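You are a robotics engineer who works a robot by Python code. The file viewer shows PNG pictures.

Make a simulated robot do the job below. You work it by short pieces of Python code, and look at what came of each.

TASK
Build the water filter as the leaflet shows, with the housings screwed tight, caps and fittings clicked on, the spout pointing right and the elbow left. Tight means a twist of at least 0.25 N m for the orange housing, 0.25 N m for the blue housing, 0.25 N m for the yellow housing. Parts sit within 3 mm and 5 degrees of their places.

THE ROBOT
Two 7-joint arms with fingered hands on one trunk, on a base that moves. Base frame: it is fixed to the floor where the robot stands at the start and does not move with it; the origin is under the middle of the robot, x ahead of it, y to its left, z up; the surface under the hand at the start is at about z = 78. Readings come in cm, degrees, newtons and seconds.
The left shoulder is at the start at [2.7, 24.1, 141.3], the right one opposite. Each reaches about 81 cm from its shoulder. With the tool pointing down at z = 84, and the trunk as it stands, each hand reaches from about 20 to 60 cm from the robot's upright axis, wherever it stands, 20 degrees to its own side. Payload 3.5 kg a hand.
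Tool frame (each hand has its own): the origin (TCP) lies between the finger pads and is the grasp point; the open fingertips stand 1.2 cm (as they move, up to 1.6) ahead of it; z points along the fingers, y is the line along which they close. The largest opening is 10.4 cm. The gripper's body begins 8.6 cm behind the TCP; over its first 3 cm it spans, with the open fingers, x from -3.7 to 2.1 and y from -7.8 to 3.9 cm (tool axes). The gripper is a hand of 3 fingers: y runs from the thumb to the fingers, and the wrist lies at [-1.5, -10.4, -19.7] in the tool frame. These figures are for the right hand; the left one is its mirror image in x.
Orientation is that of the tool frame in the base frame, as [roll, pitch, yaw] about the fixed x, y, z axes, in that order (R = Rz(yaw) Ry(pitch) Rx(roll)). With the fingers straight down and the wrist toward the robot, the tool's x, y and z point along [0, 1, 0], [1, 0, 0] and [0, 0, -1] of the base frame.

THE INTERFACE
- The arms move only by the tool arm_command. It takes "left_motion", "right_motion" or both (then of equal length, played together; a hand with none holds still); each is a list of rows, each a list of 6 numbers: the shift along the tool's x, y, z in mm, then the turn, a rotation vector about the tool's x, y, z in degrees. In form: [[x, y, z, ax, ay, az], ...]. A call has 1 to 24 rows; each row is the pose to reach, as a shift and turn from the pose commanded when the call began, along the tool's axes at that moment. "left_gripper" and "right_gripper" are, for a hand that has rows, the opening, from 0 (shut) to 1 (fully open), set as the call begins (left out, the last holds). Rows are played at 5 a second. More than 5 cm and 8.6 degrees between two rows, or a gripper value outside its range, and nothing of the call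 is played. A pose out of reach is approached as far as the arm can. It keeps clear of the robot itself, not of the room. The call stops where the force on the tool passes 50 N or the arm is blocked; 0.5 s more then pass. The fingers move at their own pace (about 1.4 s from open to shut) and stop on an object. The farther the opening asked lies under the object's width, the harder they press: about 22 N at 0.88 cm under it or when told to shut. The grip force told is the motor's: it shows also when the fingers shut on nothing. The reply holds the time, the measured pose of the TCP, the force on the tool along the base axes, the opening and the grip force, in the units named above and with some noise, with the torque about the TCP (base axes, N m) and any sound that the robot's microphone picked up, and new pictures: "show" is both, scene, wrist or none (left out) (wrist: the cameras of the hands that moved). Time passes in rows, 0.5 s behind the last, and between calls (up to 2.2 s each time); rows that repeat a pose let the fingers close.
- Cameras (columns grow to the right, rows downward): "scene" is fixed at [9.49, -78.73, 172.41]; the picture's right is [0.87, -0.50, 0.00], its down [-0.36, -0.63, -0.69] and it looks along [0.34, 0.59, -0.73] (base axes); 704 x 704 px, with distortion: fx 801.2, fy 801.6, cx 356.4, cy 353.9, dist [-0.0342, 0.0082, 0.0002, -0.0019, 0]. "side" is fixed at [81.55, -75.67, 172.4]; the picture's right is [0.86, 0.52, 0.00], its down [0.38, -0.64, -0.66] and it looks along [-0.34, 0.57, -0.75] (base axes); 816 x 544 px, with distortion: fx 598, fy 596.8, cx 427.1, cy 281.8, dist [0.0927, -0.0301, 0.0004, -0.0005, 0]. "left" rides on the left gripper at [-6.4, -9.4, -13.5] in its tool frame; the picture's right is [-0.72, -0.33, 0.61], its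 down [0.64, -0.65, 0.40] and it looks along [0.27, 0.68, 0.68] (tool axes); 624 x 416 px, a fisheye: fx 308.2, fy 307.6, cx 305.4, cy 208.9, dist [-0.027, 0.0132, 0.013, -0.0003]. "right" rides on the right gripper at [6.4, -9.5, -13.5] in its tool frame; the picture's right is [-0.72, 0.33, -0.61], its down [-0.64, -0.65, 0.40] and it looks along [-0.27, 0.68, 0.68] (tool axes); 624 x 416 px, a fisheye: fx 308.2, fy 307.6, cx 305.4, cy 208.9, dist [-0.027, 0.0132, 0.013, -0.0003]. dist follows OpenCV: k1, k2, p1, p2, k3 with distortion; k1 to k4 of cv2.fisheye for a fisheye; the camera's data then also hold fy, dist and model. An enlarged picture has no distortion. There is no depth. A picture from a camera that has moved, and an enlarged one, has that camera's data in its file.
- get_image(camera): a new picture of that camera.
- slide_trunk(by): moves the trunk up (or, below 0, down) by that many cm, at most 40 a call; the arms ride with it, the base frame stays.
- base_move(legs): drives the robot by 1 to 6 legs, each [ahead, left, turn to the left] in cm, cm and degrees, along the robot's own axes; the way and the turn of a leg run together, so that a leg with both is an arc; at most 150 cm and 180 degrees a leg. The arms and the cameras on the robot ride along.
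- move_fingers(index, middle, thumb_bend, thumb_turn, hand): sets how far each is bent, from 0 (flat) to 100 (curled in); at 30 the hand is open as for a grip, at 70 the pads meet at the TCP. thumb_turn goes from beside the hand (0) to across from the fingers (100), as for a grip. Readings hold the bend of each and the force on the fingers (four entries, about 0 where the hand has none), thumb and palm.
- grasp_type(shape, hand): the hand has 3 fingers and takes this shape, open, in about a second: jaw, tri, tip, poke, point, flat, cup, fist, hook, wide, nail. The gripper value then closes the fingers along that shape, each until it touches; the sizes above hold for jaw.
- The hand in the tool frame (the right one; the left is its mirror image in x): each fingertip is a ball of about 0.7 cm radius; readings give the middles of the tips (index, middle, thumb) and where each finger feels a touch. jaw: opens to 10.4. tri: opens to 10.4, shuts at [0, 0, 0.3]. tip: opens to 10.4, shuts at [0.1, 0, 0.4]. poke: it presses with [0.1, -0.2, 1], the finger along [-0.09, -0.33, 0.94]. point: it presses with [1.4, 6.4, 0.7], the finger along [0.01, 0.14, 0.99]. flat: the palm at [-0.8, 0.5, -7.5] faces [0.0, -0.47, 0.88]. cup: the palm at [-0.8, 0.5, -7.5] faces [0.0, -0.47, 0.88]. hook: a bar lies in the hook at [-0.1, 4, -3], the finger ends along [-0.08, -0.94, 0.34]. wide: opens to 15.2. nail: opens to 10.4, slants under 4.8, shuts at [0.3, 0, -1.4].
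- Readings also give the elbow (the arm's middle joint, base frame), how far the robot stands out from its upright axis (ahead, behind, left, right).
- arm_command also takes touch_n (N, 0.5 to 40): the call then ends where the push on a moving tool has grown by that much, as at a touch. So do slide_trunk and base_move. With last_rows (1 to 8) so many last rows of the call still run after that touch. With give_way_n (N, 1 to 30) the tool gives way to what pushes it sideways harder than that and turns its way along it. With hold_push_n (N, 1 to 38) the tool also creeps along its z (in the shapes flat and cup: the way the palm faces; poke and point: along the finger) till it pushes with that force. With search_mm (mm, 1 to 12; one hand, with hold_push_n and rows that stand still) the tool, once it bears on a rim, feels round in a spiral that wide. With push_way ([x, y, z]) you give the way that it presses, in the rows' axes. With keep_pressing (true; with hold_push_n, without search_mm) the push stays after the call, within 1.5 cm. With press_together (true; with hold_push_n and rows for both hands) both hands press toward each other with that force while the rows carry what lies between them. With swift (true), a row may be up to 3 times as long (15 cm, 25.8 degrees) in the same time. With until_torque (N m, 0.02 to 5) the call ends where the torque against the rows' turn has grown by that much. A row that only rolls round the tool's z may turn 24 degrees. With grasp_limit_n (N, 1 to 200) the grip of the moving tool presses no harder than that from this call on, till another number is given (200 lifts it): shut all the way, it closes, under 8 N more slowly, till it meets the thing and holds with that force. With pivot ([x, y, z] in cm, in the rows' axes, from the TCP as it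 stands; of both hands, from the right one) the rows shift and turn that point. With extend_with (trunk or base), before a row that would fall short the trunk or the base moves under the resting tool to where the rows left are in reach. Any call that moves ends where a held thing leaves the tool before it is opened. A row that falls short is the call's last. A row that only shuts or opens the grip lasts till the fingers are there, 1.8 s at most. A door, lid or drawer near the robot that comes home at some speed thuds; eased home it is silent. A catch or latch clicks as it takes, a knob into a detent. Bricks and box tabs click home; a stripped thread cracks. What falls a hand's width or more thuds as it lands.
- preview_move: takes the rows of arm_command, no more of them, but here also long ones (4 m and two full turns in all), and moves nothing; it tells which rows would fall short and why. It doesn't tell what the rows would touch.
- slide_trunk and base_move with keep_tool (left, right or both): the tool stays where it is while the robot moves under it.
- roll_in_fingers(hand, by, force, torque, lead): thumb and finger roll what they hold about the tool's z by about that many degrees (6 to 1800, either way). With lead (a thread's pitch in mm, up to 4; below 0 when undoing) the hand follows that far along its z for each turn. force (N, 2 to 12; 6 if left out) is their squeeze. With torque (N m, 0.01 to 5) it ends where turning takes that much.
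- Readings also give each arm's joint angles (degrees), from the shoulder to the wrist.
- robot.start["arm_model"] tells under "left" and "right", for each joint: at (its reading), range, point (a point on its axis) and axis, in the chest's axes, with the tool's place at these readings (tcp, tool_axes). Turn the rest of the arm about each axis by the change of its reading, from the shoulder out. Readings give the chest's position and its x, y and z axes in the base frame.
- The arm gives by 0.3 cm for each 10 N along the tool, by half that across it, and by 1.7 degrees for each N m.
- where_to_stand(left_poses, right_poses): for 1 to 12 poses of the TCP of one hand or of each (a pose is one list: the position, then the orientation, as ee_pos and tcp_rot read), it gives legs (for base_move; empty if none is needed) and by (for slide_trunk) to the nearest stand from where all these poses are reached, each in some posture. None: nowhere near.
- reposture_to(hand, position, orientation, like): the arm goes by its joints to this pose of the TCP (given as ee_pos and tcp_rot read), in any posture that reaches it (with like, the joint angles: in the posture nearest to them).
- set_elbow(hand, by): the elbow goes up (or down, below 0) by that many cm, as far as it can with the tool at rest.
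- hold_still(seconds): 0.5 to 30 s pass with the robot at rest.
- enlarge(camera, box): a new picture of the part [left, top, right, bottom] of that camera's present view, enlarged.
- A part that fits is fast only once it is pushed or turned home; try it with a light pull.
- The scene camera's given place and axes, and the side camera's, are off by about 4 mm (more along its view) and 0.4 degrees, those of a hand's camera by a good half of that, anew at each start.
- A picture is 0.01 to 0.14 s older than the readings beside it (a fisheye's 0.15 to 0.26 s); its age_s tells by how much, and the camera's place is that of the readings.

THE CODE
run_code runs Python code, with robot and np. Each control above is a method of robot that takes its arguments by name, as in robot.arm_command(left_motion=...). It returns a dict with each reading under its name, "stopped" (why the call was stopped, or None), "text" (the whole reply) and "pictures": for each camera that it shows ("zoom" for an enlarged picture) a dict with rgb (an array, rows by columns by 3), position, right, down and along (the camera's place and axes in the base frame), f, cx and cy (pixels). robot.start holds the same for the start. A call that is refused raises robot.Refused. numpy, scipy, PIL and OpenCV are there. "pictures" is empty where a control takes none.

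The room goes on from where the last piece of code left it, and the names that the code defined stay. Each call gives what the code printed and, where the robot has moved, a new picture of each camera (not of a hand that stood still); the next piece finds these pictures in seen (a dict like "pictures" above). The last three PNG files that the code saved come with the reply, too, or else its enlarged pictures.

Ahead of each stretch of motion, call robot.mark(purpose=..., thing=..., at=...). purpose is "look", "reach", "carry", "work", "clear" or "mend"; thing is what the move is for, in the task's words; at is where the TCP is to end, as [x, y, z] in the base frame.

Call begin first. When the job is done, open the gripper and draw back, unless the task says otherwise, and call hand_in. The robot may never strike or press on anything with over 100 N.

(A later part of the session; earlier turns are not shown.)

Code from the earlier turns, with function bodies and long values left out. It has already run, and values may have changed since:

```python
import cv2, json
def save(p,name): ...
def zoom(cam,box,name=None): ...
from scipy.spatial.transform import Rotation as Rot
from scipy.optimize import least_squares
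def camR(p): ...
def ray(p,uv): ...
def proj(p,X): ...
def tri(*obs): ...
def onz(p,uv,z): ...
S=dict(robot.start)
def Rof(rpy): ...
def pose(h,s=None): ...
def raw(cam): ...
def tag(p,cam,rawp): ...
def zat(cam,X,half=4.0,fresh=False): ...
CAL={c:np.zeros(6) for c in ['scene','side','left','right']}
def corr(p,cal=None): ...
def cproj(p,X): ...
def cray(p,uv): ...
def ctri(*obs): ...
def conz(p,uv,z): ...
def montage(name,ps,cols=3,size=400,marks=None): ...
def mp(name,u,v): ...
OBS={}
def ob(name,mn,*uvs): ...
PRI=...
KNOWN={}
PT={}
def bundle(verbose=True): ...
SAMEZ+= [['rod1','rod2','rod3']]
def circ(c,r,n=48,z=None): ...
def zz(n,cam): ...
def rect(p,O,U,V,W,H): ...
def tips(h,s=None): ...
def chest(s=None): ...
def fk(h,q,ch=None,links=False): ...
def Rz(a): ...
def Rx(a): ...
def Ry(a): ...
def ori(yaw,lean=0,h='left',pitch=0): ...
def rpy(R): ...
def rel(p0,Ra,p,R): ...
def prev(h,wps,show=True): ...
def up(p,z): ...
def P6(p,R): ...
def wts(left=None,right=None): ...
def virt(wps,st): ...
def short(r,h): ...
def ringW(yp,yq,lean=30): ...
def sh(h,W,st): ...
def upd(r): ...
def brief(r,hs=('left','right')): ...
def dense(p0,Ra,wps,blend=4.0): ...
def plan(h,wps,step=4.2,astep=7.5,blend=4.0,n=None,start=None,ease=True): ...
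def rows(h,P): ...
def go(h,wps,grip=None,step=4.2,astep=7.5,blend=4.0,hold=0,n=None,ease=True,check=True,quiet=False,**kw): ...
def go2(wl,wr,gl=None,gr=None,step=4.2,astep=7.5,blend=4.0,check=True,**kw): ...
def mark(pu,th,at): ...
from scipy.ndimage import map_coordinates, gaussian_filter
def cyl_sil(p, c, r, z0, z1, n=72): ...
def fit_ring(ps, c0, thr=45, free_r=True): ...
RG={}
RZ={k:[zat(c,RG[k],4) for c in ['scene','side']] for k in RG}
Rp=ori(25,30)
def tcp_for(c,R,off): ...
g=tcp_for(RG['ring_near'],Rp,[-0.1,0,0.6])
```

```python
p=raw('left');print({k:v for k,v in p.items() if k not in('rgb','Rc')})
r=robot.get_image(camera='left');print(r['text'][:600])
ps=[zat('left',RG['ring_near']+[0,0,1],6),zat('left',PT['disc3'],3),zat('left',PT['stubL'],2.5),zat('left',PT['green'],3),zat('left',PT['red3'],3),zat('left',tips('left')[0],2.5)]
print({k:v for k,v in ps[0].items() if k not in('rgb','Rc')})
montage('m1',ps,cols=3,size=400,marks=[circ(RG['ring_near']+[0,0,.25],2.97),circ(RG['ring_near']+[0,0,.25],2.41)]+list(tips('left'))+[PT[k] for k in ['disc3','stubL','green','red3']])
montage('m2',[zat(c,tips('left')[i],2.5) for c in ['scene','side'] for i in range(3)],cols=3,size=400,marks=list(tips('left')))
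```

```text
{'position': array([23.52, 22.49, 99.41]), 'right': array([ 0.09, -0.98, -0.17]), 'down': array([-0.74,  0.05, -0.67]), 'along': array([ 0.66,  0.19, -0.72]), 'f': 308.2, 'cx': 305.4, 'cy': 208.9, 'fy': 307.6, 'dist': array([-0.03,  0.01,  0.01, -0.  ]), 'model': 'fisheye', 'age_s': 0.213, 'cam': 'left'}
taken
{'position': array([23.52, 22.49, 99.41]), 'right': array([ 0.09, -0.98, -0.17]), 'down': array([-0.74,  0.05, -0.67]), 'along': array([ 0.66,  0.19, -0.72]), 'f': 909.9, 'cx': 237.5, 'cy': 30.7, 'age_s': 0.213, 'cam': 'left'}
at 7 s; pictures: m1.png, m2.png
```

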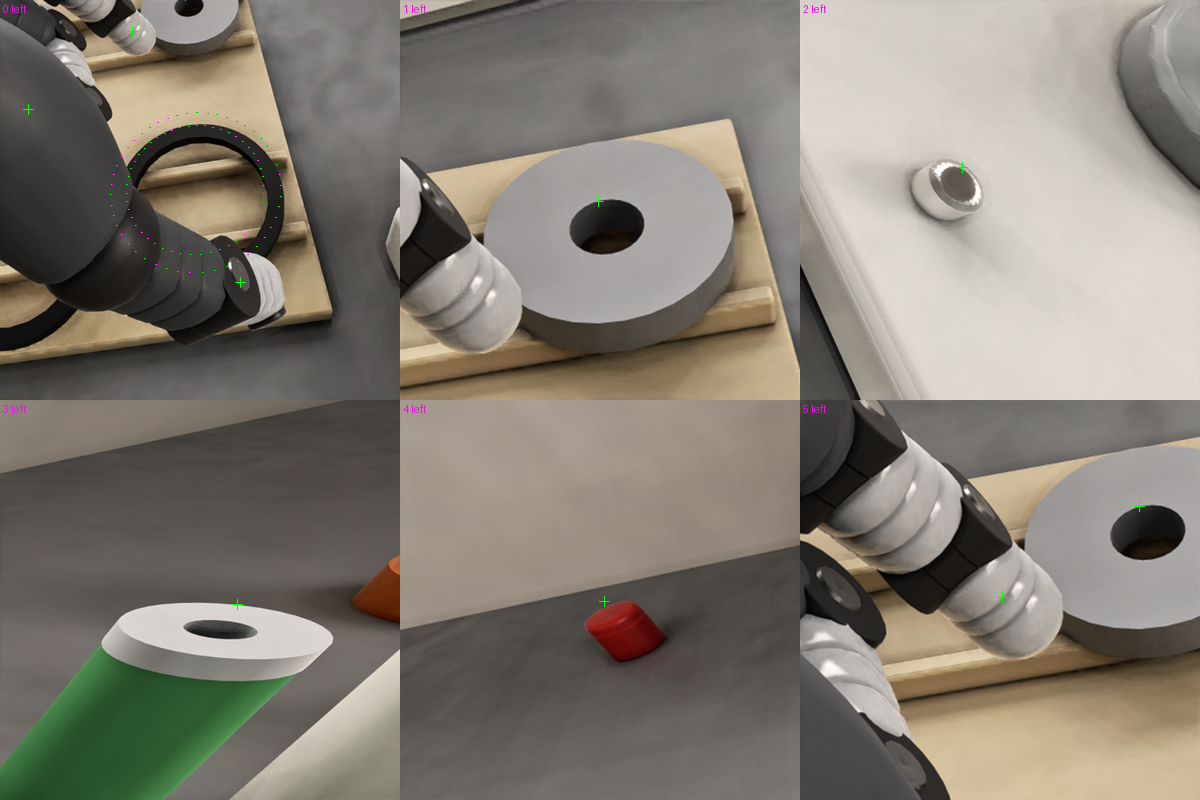

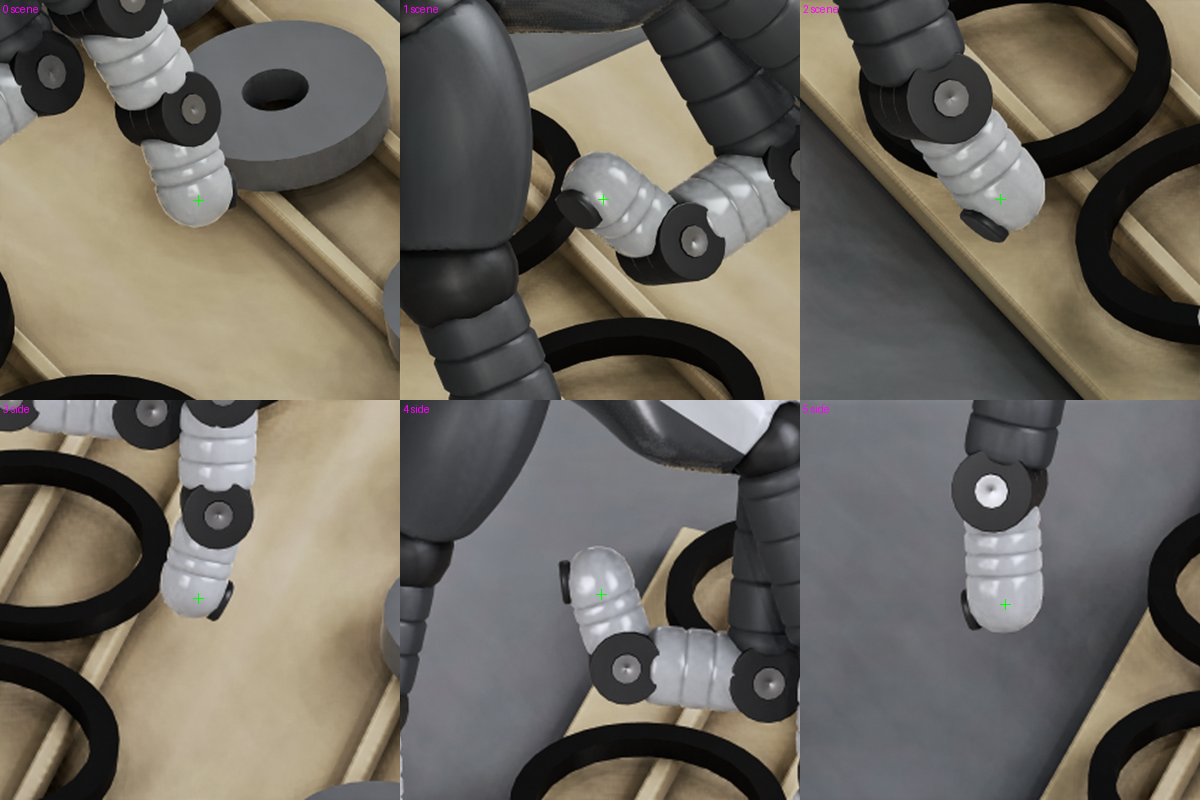

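```python
def settle(t=0.5,hs=()):
    r=robot.hold_still(seconds=t);brief(r,hs) if hs else upd(r)
    for c in CAL: raw(c)
settle(0.5,('left','right'))
ps=[zat('left',RG['ring_near']+[0,0,1],6),zat('left',PT['disc3'],3),zat('left',PT['stubL'],2.5),zat('left',PT['green'],3),zat('left',PT['red3'],3),zat('left',PT['black'],3)]
montage('m1',ps,cols=3,size=400,marks=[circ(RG['ring_near']+[0,0,.25],2.97),circ(RG['ring_near']+[0,0,.25],2.41)]+list(tips('left'))+[PT[k] for k in ['disc3','stubL','green','red3','black']])
ks=['stubN','stubF','elbow','red1','yel','org','blackcap','white']
montage('m2',[zat('right',PT[k],2.5) for k in ks]+[zat('scene',PT[k],2.5) for k in ['rod2','rod3']]+[zat('side',tips('left')[0],2.5),zat('side',tips('left')[2],2.5)],cols=4,size=300,marks=list(tips('left')))
```

```text
t 7.4 stopped: None
  left [32.41, 25.43, 84.59] [-180.0, 29.8, 114.5] F [-0.2, -0.2, 0.8] T [-0.02, 0.0, 0.01] open 7.5 grip 0.1 ff [0.1, 0.0, 0.0, 0.0, 0.0, 0.0]
  right [24.83, -43.08, 93.11] [-180.0, 0.0, 100.0] F [-0.2, -0.7, 0.5] T [0.01, 0.0, 0.01] open 10.37 grip 0.1 ff [0.1, 0.0, 0.0, 0.1, 0.0, 0.1]
   > left_mean force: [0.2, -0.32, 0.26]
   > right_mean force: [0.08, -0.26, -0.61]
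at 7 s; pictures: scene, side, m1.png, m2.png
```

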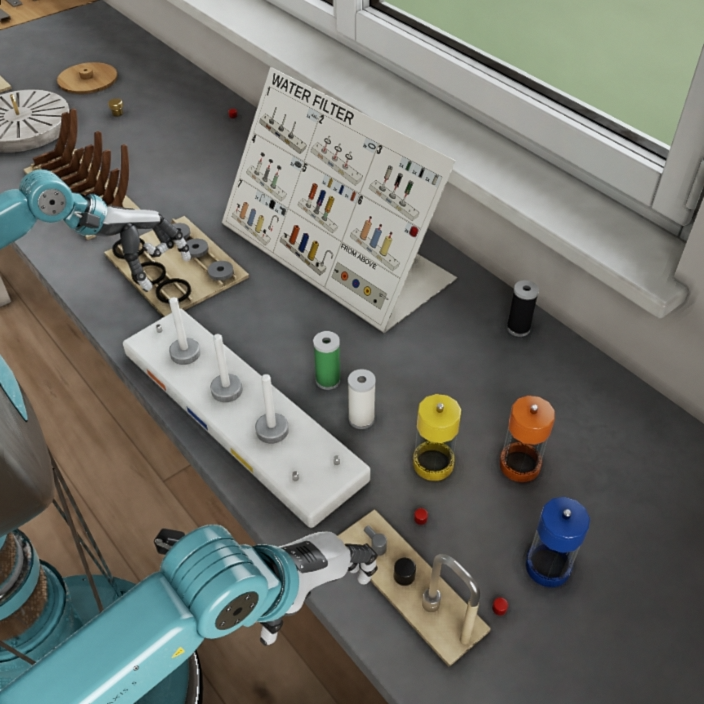

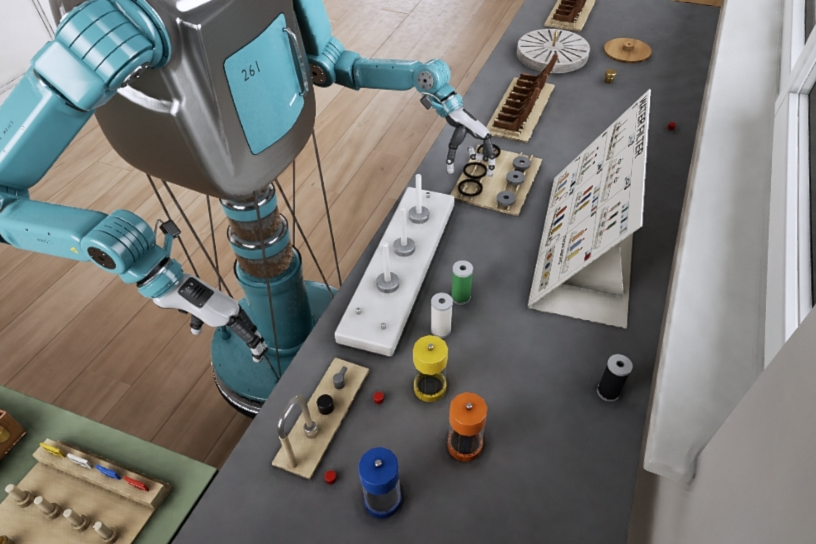

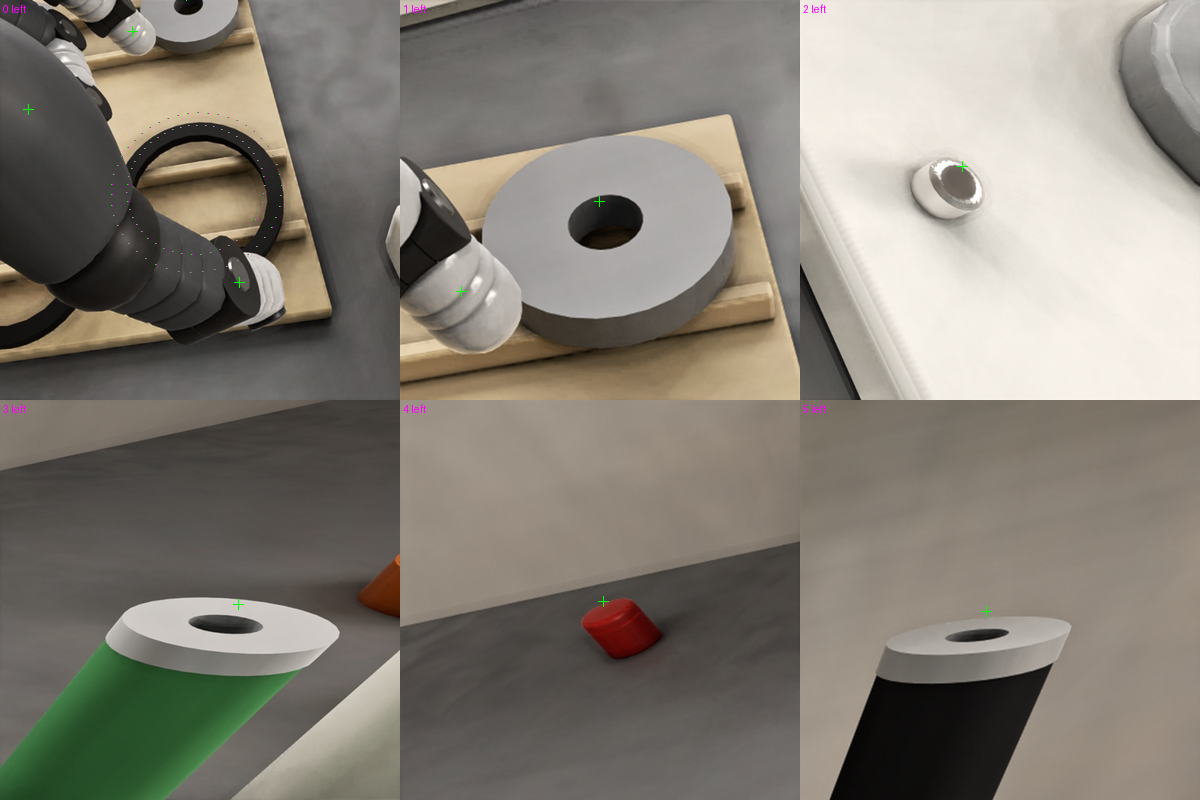

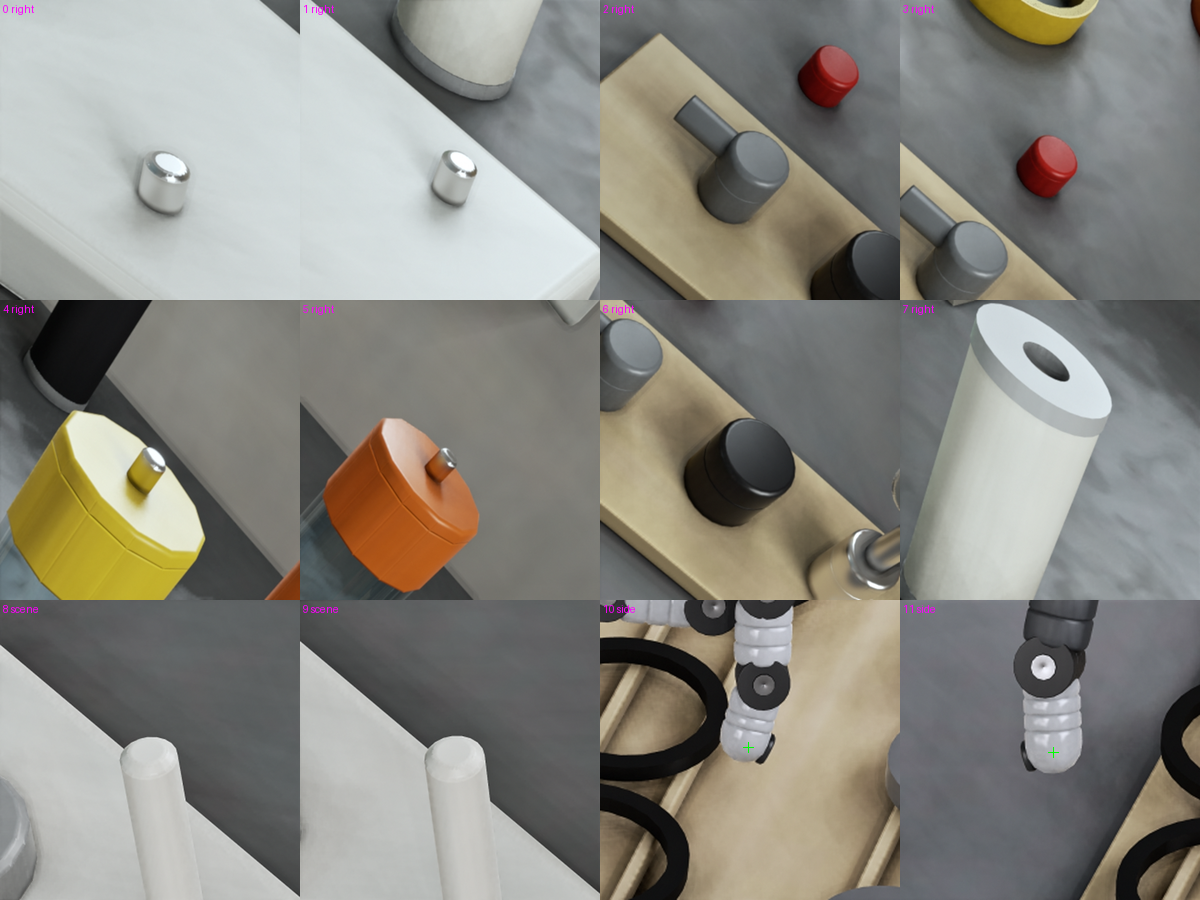

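```python
ob('disc3','m1',(605,222));ob('stubL','m1',(958,182));ob('green','m1',(225,624));ob('red3','m1',(606,612));ob('black','m1',(977,635))
ob('stubN','m2',(168,163));ob('stubF','m2',(459,161));ob('elbow','m2',(761,159));ob('red1','m2',(1055,157));ob('yel','m2',(155,458));ob('org','m2',(450,457));ob('blackcap','m2',(759,457));ob('white','m2',(1046,361));ob('rod2','m2',(148,750));ob('rod3','m2',(454,749))
def bundle(verbose=True):
    names=[n for n in OBS if len(OBS[n])>=2 or (n in KNOWN and len(OBS[n])>0)]
    cams=list(CAL);shots={};O=[];Dd=[];RC=[];ci=[];pi=[];si=[]
    for j,n in enumerate(names):
        for p,uv in OBS[n]:
            o,d=ray(p,uv);O.append(o);Dd.append(d);RC.append(p['Rc']);ci.append(cams.index(p['cam']));pi.append(j)
            key=None if p['cam'] in('scene','side') else (p['cam'],)+tuple(np.round(p['position'],1))
            si.append(shots.setdefault(key,len(shots)))
    O,Dd,RC,ci,pi,si=map(np.array,(O,Dd,RC,ci,pi,si));ns=len(shots)
    ssig=np.array([[1e-4]*6 if k is None else [.04]*3+[.05]*3 for k in shots])
    X0=[KNOWN[n][0] if n in KNOWN else ctri(*OBS[n])[0] for n in names]
    x0=np.concatenate([np.concatenate([CAL[c] for c in cams]),np.zeros(6*ns),np.ravel(X0)])
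    pri=np.array([PRI[c] for c in cams])
    def res(x,detail=False):
        cal=x[:24].reshape(4,6);sh_=x[24:24+6*ns].reshape(ns,6);P=x[24+6*ns:].reshape(-1,3)
        c=cal[ci]+sh_[si]*ssig[si]
        o2=O+np.einsum('nij,nj->ni',RC,c[:,:3]);d2=Rot.from_rotvec(np.radians(np.einsum('nij,nj->ni',RC,c[:,3:]))).apply(Dd)
        v=P[pi]-o2;e=v-d2*(v*d2).sum(1)[:,None];dist=np.linalg.norm(v,axis=1)
        sig=np.where(ci<2,0.03,0.015+dist*0.0005)
        r=[(cal/pri).ravel(),sh_.ravel(),(e/sig[:,None]).ravel()]
        for n in KNOWN:
            if n in names: r.append((P[names.index(n)]-KNOWN[n][0])/KNOWN[n][1])
        for g in SAMEZ:
            g=[names.index(n) for n in g if n in names]
            if len(g)>1: r.append((P[g,2]-P[g,2].mean())/0.02)
        return (np.linalg.norm(e,axis=1),P,cal,sh_) if detail else np.concatenate(r)
    s=least_squares(res,x0,loss='soft_l1',f_scale=2.0)
    e,P,cal,sh_=res(s.x,True)
    for i,c in enumerate(cams): CAL[c]=cal[i].copy()
    PT.update(dict(zip(names,P)))
    if verbose:
        for c in cams: print(c,CAL[c])
        for k,i in shots.items(): print(k and k[0],sh_[i])
        for j,n in enumerate(names): print(n,P[j],' '.join('%s%.2f'%(cams[c][:2],x) for c,x in zip(ci[pi==j],e[pi==j])))
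bundle()
ps=[zat(c,tips('left')[i],2.0) for c in ['scene','side','left'] for i in (0,2)]
montage('m3',ps,cols=3,size=400,marks=list(tips('left')))
```

```text
scene [ 0.27 -0.18 -0.42 -0.14 -0.09 -0.08]
side [-0.08  0.08  0.22 -0.24 -0.01 -0.17]
left [ 0.05 -0.03 -0.03  0.03  0.08 -0.04]
right [ 0.1   0.13  0.35 -0.05  0.36 -0.02]
None [ 0. -0.  0. -0. -0. -0.]
left [-0.18 -0.62  0.62  0.79 -0.54 -0.45]
right [ 0.22 -0.82  0.82  0.24  0.3   0.56]
left [ 0.89  2.41  0.12 -1.89  0.47  0.99]
right [-1.39 -0.06  0.44 -0.12 -0.55 -0.36]
right [ 1.26  1.16 -1.23 -0.22  0.75 -0.23]
left [-0.59 -1.15 -0.78  0.74  0.21 -0.55]
yel [ 52.38 -26.19  91.35] sc0.02 si0.02 le0.01 ri0.03 le0.07 ri0.00
blu [ 56.4  -47.27  91.36] sc0.03 si0.03
red1 [ 45.89 -33.01  79.5 ] sc0.02 si0.02 le0.01 ri0.05 ri0.03 ri0.01
stubF [ 39.34 -21.42  82.95] sc0.02 si0.01 le0.04 ri0.07 le0.02 ri0.04 ri0.04
stubN [ 33.23 -20.91  82.95] sc0.01 si0.06 ri0.03 ri0.03 ri0.01
green [46.83 -4.69 87.17] sc0.01 si0.02 le0.02 ri0.00 le0.03 ri0.01 le0.02
white [ 47.55 -13.97  87.18] sc0.01 si0.02 le0.03 ri0.03 le0.03 ri0.01 ri0.03
black [ 79.98 -10.31  87.17] sc0.01 si0.01 le0.01 ri0.02 le0.05 ri0.02 le0.01
org [ 63.06 -32.61  91.35] sc0.05 si0.02 le0.03 ri0.04 ri0.01
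disc3 [41.87 25.77 80.47] sc0.02 si0.02 le0.04 le0.02
disc_far [39.29 39.81 80.47] sc0.01 si0.01 le0.01
disc_mid [40.4  33.82 80.46] sc0.02 si0.01
rod1 [28.77  8.35 93.36] sc0.05 si0.02 le0.06
stubL [27.02 15.1  82.95] sc0.01 si0.03 le0.03 le0.00
elbow [ 38.39 -34.46  81.35] sc0.02 si0.03 ri0.03
blackcap [ 39.25 -39.36  81.31] sc0.04 si0.03 ri0.01 ri0.04
red2 [ 47.45 -48.84  79.48] sc0.03 si0.02 ri0.02
tray_c [ 37.84 -51.73  78.91] sc0.03 si0.03
tray_c2 [ 44.67 -50.58  78.91] sc0.01 si0.01
rod2 [31.41 -1.85 93.37] si0.02 le0.01 sc0.03
rod3 [ 33.98 -11.95  93.39] le0.05 ri0.05 le0.01 si0.02 ri0.01 sc0.04
red3 [65.84 75.54 79.49] si0.01 le0.04 sc0.02 le0.01
at 7 s; pictures: m3.png
```

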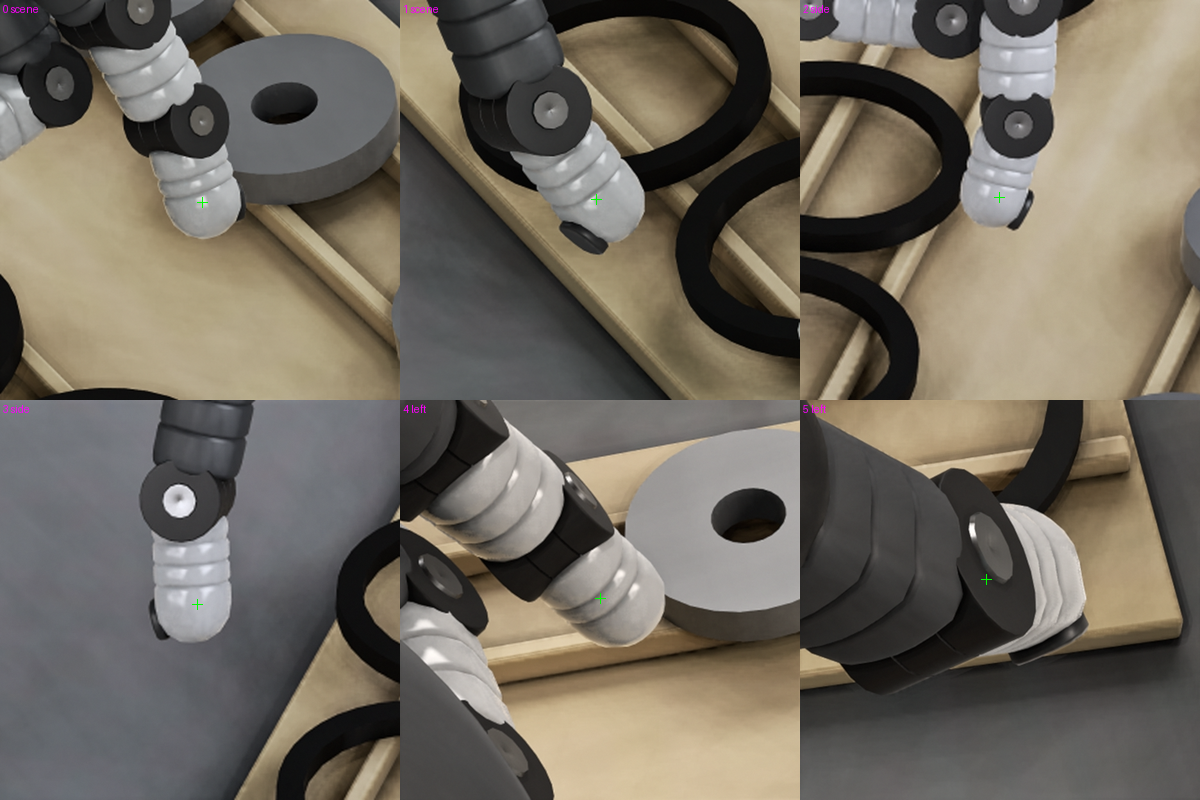

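```python
for k in RG:
    x,e=fit_ring(RZ[k],RG[k]+[0,-.2,-.2]);RG[k]=x[:3];print(k,x,e)
OFFR=[-0.05,0,0.5]
g=tcp_for(RG['ring_near'],Rp,OFFR)
mark('reach','first sealing ring',g)
go('left',[(g,Rp)],step=1.6,touch_n=4)
def grip(h,val,limit=None,n=1,**kw):
    a={h+'_motion':[[0]*6]*n,h+'_gripper':float(val)}
    if limit: a['grasp_limit_n']=limit
    return brief(robot.arm_command(**a,**kw),(h,))
print(g,tips('left'))
if S['stopped'] is None:
    grip('left',0.3,8)
    print(S['left_fingertips'],tips('left'))
settle()
c=RG['ring_near']
montage('m1',[zat('left',c,5),zat('side',c+[0,0,1],5),zat('scene',c+[0,0,1],5)],cols=3,size=480,marks=[circ(c+[0,0,.25],2.97),circ(c+[0,0,.25],2.41)]+list(tips('left')))
```

```text
ring_near [32.79 25.1  79.91  2.99  2.42  0.5 ] 0.03792997794060561
ring_mid [30.66 31.55 79.9   2.99  2.43  0.5 ] 0.01891031627293599
ring_far [29.95 40.08 79.9   2.99  2.43  0.5 ] 0.026258081206441467
t 9.5 stopped: None
  left [32.85, 25.5, 80.41] [179.9, 30.2, 114.9] F [-1.0, 0.2, 0.4] T [0.03, 0.02, -0.01] open 7.5 grip 0.0 ff [0.0, 0.1, 0.0, 0.0, 0.1, 0.0]
   > left joints allow a turn about the tool's z of: [110.0, -30.0]
[32.66 25.37 80.32] [[37.09 27.15 80.12]
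 [31.29 28.23 83.97]
 [28.74 23.43 80.15]]
t 10.9 stopped: None
  left [32.84, 25.37, 80.46] [179.8, 30.2, 114.8] F [0.2, 0.6, 1.0] T [-0.01, 0.01, 0.02] open 5.32 grip 8.0 ff [7.7, 0.1, 0.1, 0.1, 7.6, 0.0]
   > left_mean force: [0.23, 0.19, 0.61]
   > left_touch: [[0.19, 2.71, 0.48], -, [-0.02, -3.19, 0.46]]
   > right_mean force: [-0.02, -0.01, 0.0]
   > left joints allow a turn about the tool's z of: [110.0, -30.0]
[[0.06, 3.1, 0.4], [0.88, -0.31, -5.2], [-0.03, -3.67, 0.27]] [[35.72 26.54 80.09]
 [31.13 28.3  84.51]
 [29.58 23.68 80.23]]
at 11 s; pictures: scene, left, side, m1.png
```

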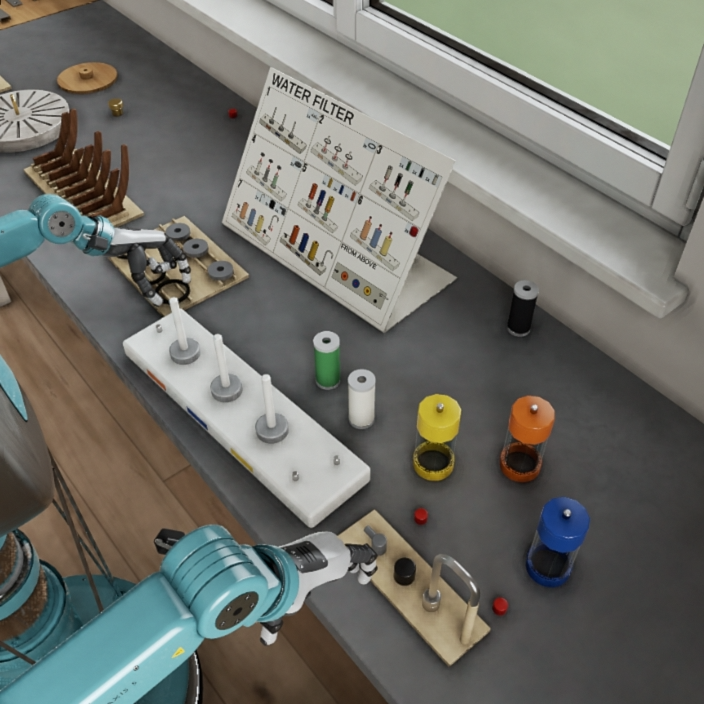

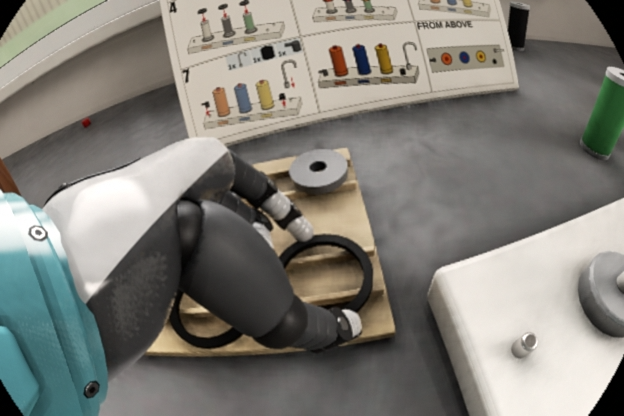

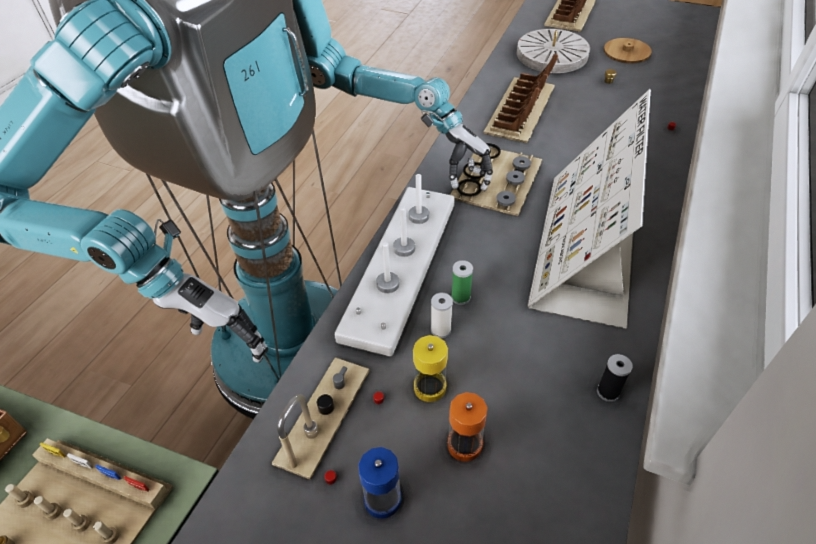

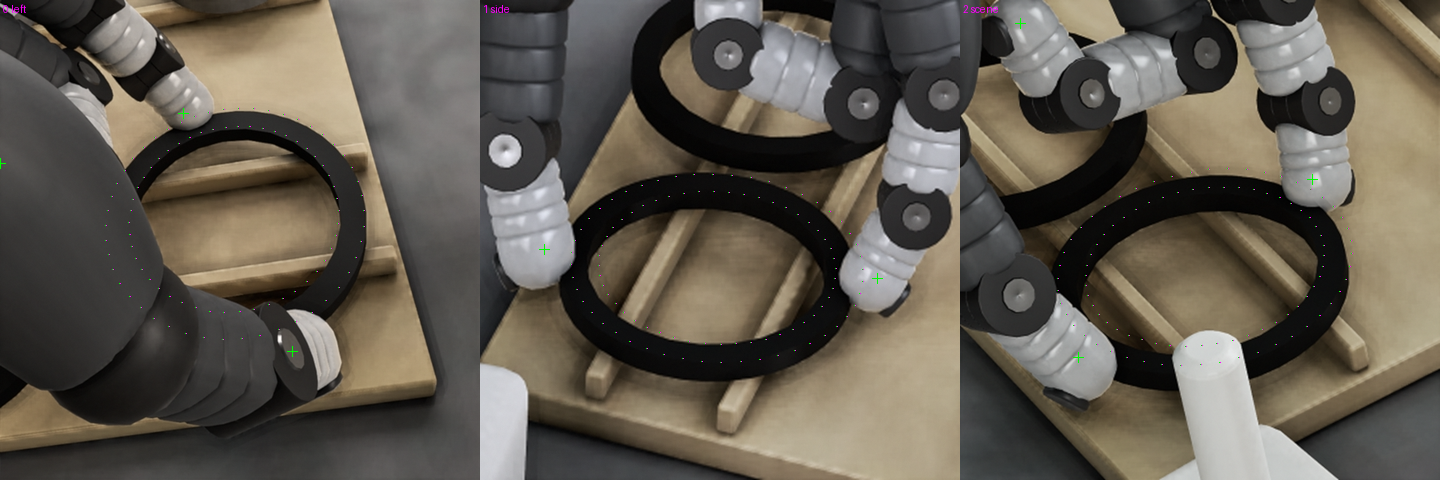

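```python
Rq=ori(40,30)
OFFH=np.array([0.05,-0.24,0.5])
p0,_=pose('left')
t3=tcp_for(up(PT['rod3'],96.3),Rq,OFFH)
mark('carry','first sealing ring onto the right boss',tcp_for(up(PT['rod3'],82.6),Rq,OFFH))
go('left',[(p0+[0,0,3],Rp,1.5),(up(p0,99)+[1,-3,0],Rp,8),(t3+[0,3,1.5],Rq,3),(t3,Rq)])
p0,_=pose('left');print(t3-p0)
go('left',[(tcp_for(up(PT['rod3'],93),Rq,OFFH),Rq),(tcp_for(up(PT['rod3'],84.3),Rq,OFFH),Rq)],step=2.4)
settle(0.5,('left',))
p,R=pose('left');c=p+R@OFFH;print(c)
ps=[zat('left',c,5),zat('side',c+[0,0,0],4.5),zat('scene',c+[0,0,0],4.5)]
x,e=fit_ring(ps[1:],c);print(x,e,R.T@(x[:3]-p))
c=x[:3]
montage('m1',ps,cols=3,size=480,marks=[circ(c+[0,0,.25],2.97),circ(c+[0,0,.25],2.41),circ(PT['rod3'],2.3,z=82.9)])
```

```text
t 14.8 stopped: None
  left [34.31, -11.51, 96.59] [-179.7, 30.0, 130.2] F [-0.7, 0.4, -0.7] T [0.02, -0.02, -0.01] open 4.27 grip 7.9 ff [7.3, 0.0, 0.0, 0.1, 7.2, 0.0]
   > left_touch: [[0.06, 2.05, 0.36], -, [0.49, -3.71, 1.03]]
   > left joints allow a turn about the tool's z of: [360.0, -10.0]
[-0.28 -0.13  0.17]
t 16.6 stopped: None
  left [33.79, -11.63, 84.82] [179.7, 29.9, 129.8] F [0.0, 0.0, 0.0] T [-0.02, 0.02, -0.01] open 4.27 grip 8.3 ff [7.2, 0.0, 0.1, 0.0, 7.3, 0.1]
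   > left_touch: [[0.04, 2.15, 0.38], -, [0.49, -3.74, 1.03]]
   > left joints allow a turn about the tool's z of: [360.0, -20.0]
t 17.1 stopped: None
  left [33.79, -11.62, 84.81] [179.7, 29.9, 129.8] F [-0.3, -1.0, -0.7] T [0.0, 0.0, 0.02] open 4.27 grip 7.8 ff [7.2, 0.0, 0.0, 0.0, 7.3, 0.1]
   > left_mean force: [0.07, -0.07, -0.5]
   > left_touch: [[0.12, 2.15, 0.41], -, [0.57, -3.67, 1.14]]
   > right_mean force: [0.03, 0.17, 0.14]
[ 33.74 -11.93  84.35]
[ 33.6  -12.33  84.22   2.77   2.29   0.59] 0.10131571841808724 [-0.07 -0.6   0.72]
at 17 s; pictures: scene, left, side, m1.png
```

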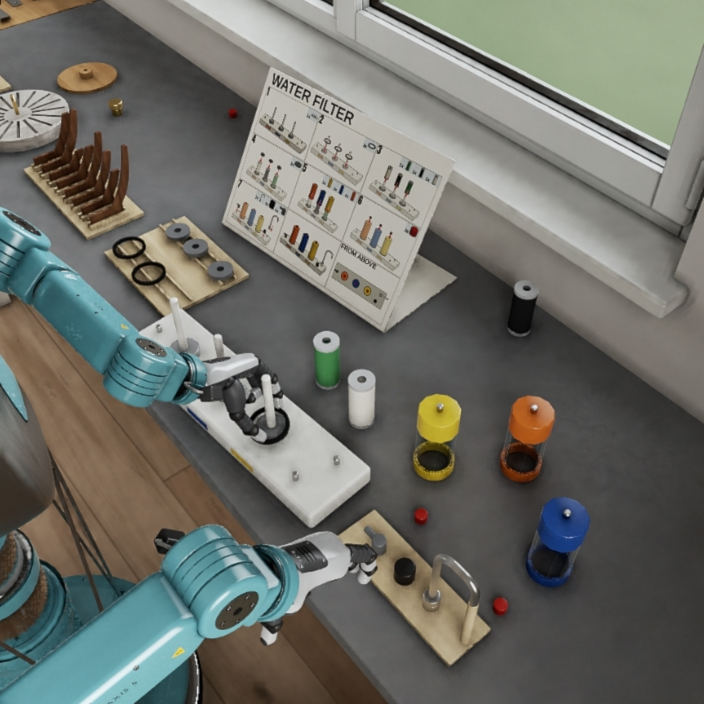

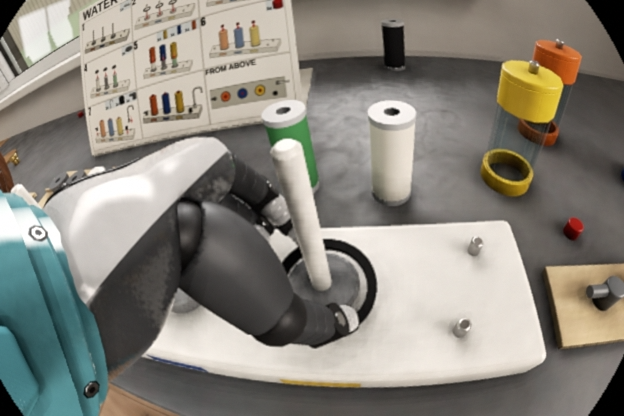

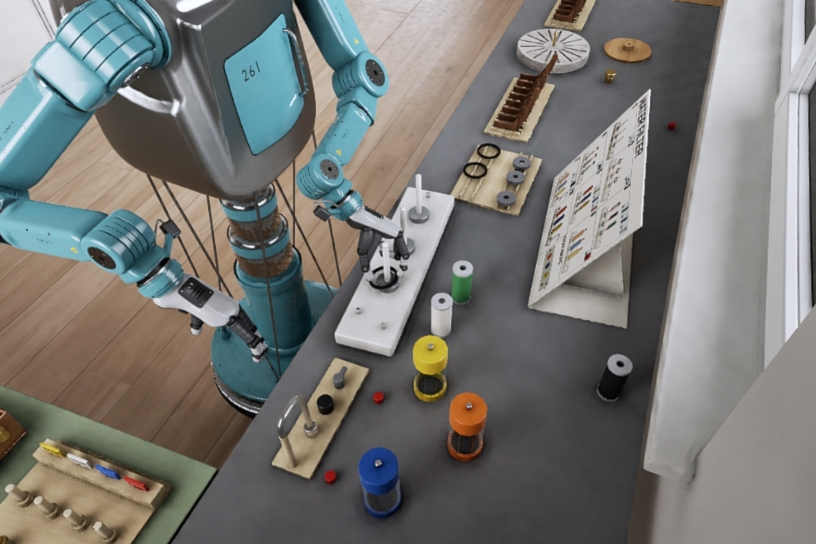

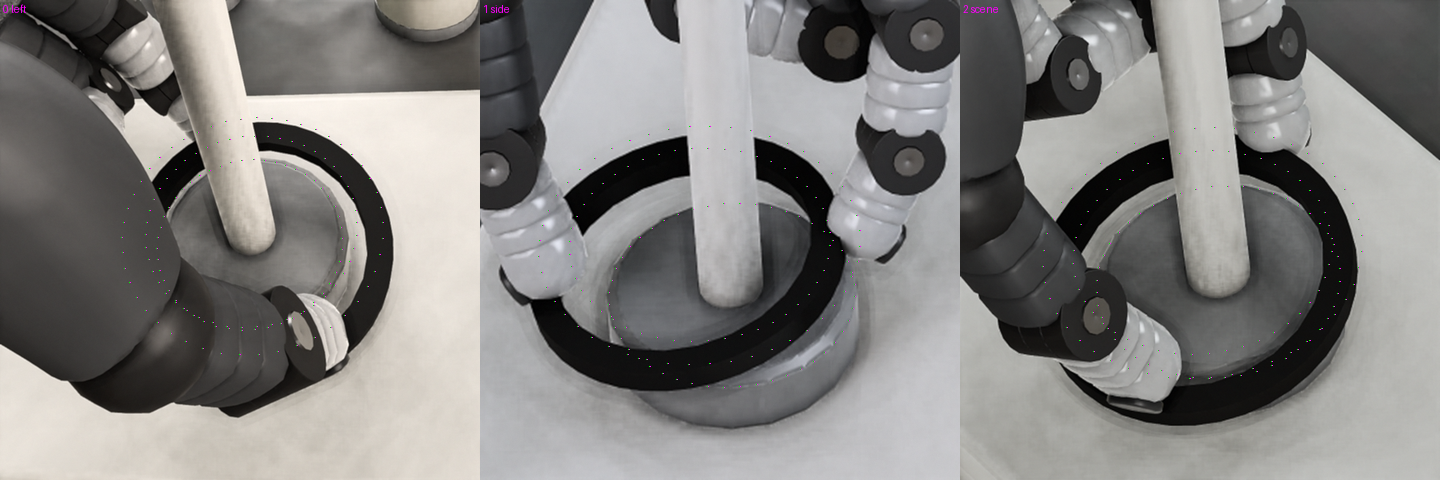

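```python
def ring_frame(x): return Rot.from_rotvec([x[3],x[4],0],degrees=True).as_matrix()
def fit_ring2(ps,x0,ro=2.99,ri=2.42,t=0.5,thr=38,spans=(0.6,0.35,0.2,0.12)):
    data=[(p,gaussian_filter(p['rgb'].astype(float).mean(2),1.0)) for p in ps]
    a=np.linspace(0,2*np.pi,90,endpoint=False);e0=np.stack([np.cos(a),np.sin(a),0*a],1)
    def model(x):
        c=x[:3];F=ring_frame(x);e=e0@F.T;nz=F[:,2];out=[]
        for p,g in data:
            pc=corr(p)
            for r_,sg in((ro,1),(ri,-1)):
                d=c+r_*e-pc['position'];d/=np.linalg.norm(d,axis=1)[:,None]
                far=(e*d).sum(1)>0
                X=c+r_*e+np.outer(np.where(far,t/2,-t/2)*sg,nz)
                uv=proj(pc,X);tg=proj(pc,X+0.01*np.cross(nz,e))-uv;n=np.stack([tg[:,1],-tg[:,0]],1);n/=np.linalg.norm(n,axis=1)[:,None]
                o=proj(pc,X+0.01*sg*e)-uv;n*=np.sign((n*o).sum(1))[:,None]
                out.append((uv,n,np.abs((e*d).sum(1))>0.08,p['f']/((c-pc['position'])@pc['along']),g))
        return out
    x=np.array(x0,float)
    for sp in spans:
        tg=[]
        for uv,n,ok,sc_,g in model(x):
            s=np.linspace(-sp,sp,61)*sc_;P=uv[:,None]+n[:,None]*s[None,:,None]
            v=map_coordinates(g,[P[...,1],P[...,0]],order=1,mode='nearest')
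            P2=P-n[:,None]*0.06*sc_;vin=map_coordinates(g,[P2[...,1],P2[...,0]],order=1,mode='nearest')
            gr=np.gradient(v,axis=1)/(s[1]-s[0])*(vin<thr);k=gr.argmax(1)
            good=ok&(gr.max(1)>5)&(k>0)&(k<60)
            tg.append((P[np.arange(len(k)),k],n,good))
        def res(y): return np.concatenate([((m[0]-t_[0])*t_[1]).sum(1)[t_[2]]/m[3] for m,t_ in zip(model(y),tg)])
        s=least_squares(res,x,loss='cauchy',f_scale=sp/6);x=s.x
    return x,np.median(np.abs(s.fun)),len(s.fun)
def ring_marks(x):
    F=ring_frame(x);return [x[:3]+circ([0,0,.25],r,72)@F.T for r in (2.99,2.42)]
x,e,n=fit_ring2(ps,[33.4,-12.4,84.1,6,-6]);print(x,e,n)
F=ring_frame(x);print('normal',F[:,2],'in tool',R.T@(x[:3]-p),R.T@F[:,2])
montage('m1',ps,cols=3,size=480,marks=ring_marks(x)+[circ(PT['rod3'],2.3,z=82.9)])
```

```text
[ 33.37 -12.52  84.04   4.45  -9.1 ] 0.008212264705180258 315
normal [-0.16 -0.08  0.98] in tool [ 0.02 -0.9   0.87] [-0.45 -0.17 -0.88]
at 17 s; pictures: m1.png
```

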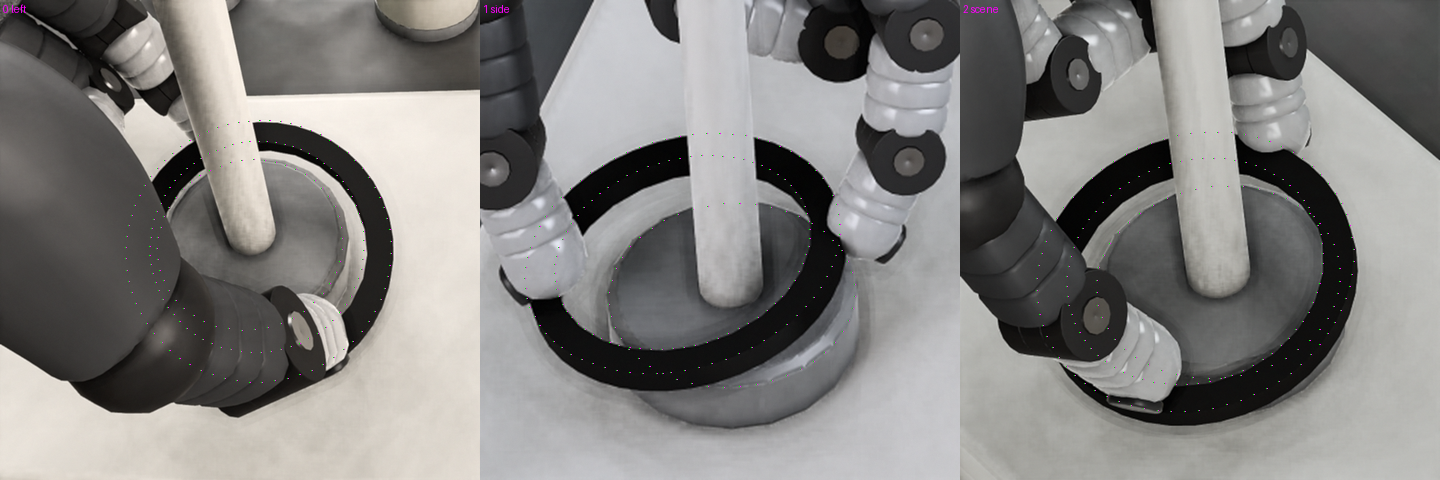

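```python
def level(nz):
    ax=np.cross(nz,[0,0,1]);s=np.linalg.norm(ax)
    return Rot.from_rotvec(ax/max(s,1e-9)*np.arctan2(s,nz[2])).as_matrix()
p,R=pose('left');off=R.T@(x[:3]-p);Rl=level(F[:,2])@R
mark('carry','first sealing ring onto the right boss',tcp_for(up(PT['rod3'],82.6),Rl,off))
go('left',[(tcp_for(up(PT['rod3'],83.7),Rl,off),Rl)],step=0.5,astep=3.5,hold=1)
p,R=pose('left');c=p+R@off;print('ring',c,PT['rod3'],tips('left'))
for cam in CAL: raw(cam)
ps=[zat('left',c,5),zat('side',c,4.5),zat('scene',c,4.5)]
x,e,n=fit_ring2(ps,[*c,0,0],spans=(0.35,0.2,0.12));print(x,e,n)
montage('m1',ps,cols=3,size=480,marks=ring_marks(x)+[circ(PT['rod3'],2.3,z=82.9)])
```

```text
t 18.6 stopped: None
  left [34.62, -11.14, 84.32] [-169.3, 27.0, 135.2] F [-0.3, 0.2, -0.1] T [0.01, 0.0, 0.04] open 4.27 grip 7.7 ff [7.3, 0.0, 0.1, 0.0, 7.2, 0.1]
   > left_touch: [[0.15, 2.07, 0.4], -, [0.56, -3.74, 1.09]]
   > left joints allow a turn about the tool's z of: [180.0, -30.0]
ring [ 34.1  -12.09  83.7 ] [ 33.98 -11.95  93.39] [[ 36.69  -9.63  83.55]
 [ 32.85  -8.1   88.99]
 [ 32.06 -13.4   84.63]]
[ 33.96 -11.95  83.78   0.26  -0.24] 0.007911415347053481 307
at 19 s; pictures: scene, left, side, m1.png
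```

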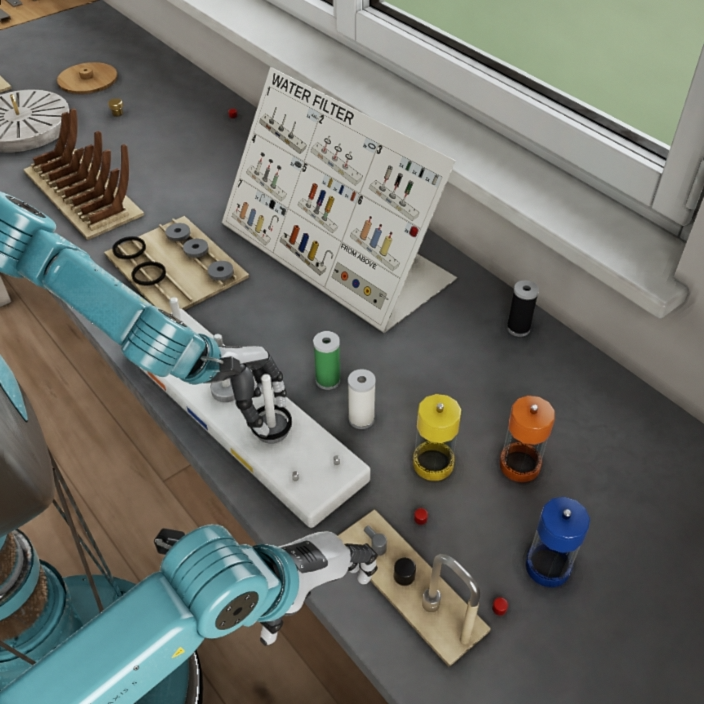

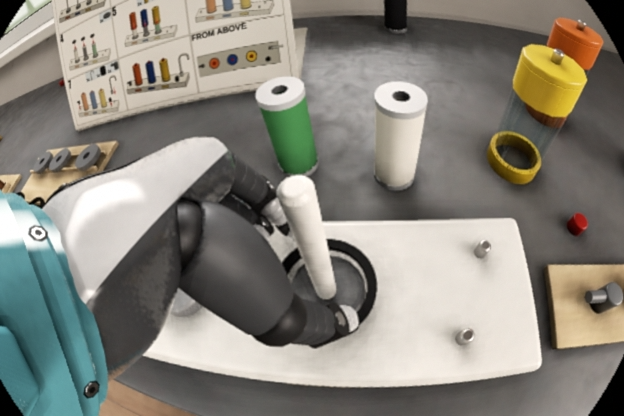

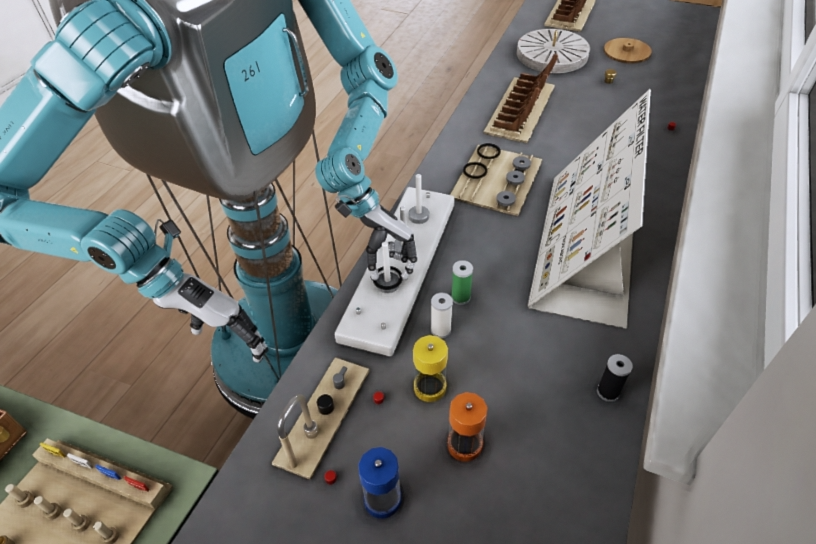

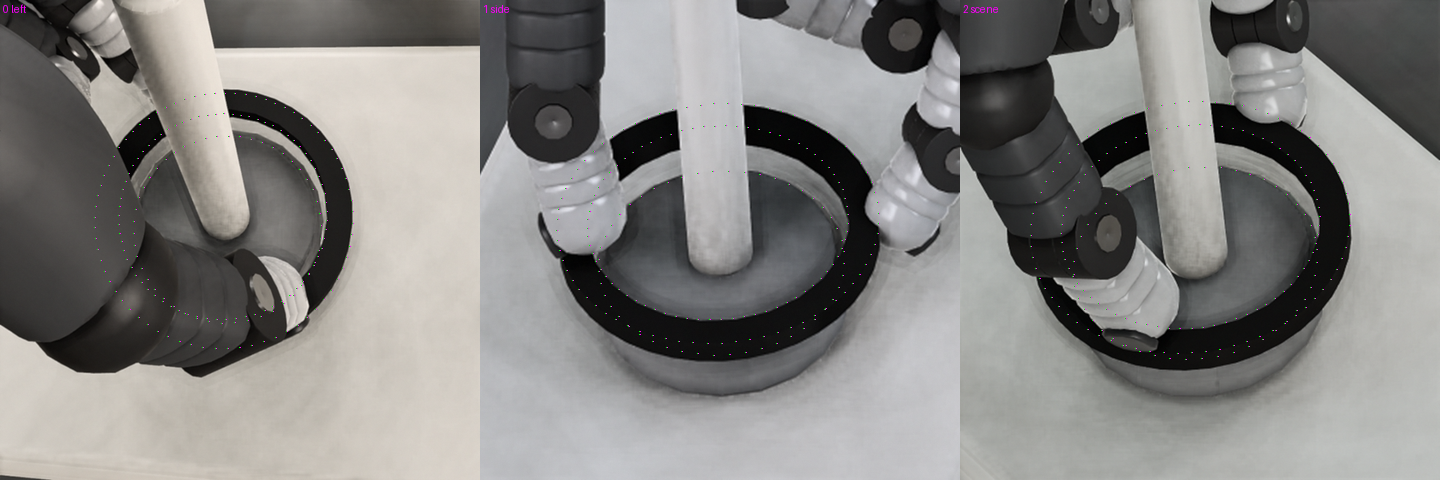

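```python
def camtool(h,s=None,pic=None):
    p,R=pose(h,s);pic=pic or raw(h);return R.T@(pic['position']-p),R.T@camR(pic).T
print(camtool('left',robot.start,robot.start['pictures']['left'])[0],camtool('left')[0])
def shift(h,d,step=0.4,**kw):
    p,R=pose(h);return go(h,[(p+np.array(d,float),R)],step=step,**kw)
shift('left',[0,0,-1.25],step=0.35,touch_n=3)
print(tips('left'))
settle()
p,R=pose('left');c=p+R@off
ps=[zat('left',c,5),zat('side',c,4.5),zat('scene',c,4.5)]
x,e,n=fit_ring2(ps,[*c,0,0],spans=(0.35,0.2,0.12));print(c,x,e,n)
montage('m1',ps,cols=3,size=400)
```

```text
[ -6.36  -9.27 -13.52] [ -6.51  -9.34 -13.53]
t 20.5 stopped: stopped in row 5 (left hand): the force on the tool changed by as much as was asked; the commanded pose now lies on the row's line, as far along as the tool got
  left [34.44, -11.1, 83.29] [-169.3, 27.0, 135.2] F [0.1, -0.2, 1.2] T [0.0, 0.02, 0.0] open 4.3 grip 8.0 ff [7.3, 0.1, 0.0, 0.0, 8.2, 0.0]
   > left_touch: [[-0.05, 2.14, 0.39], -, [0.54, -3.63, 1.12]]
   > left joints allow a turn about the tool's z of: [170.0, -30.0]
   > stopped in row 5 (left hand): the force on the tool changed by as much as was asked; the commanded pose now lies on the row's line, as far along as the tool got
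[[ 36.43  -9.71  82.55]
 [ 32.67  -8.06  87.96]
 [ 31.88 -13.36  83.6 ]]
[ 34.13 -11.99  82.56] [ 33.93 -11.99  82.72  -0.06  -0.75] 0.014717744846747758 245
at 21 s; pictures: scene, left, side, m1.png
```

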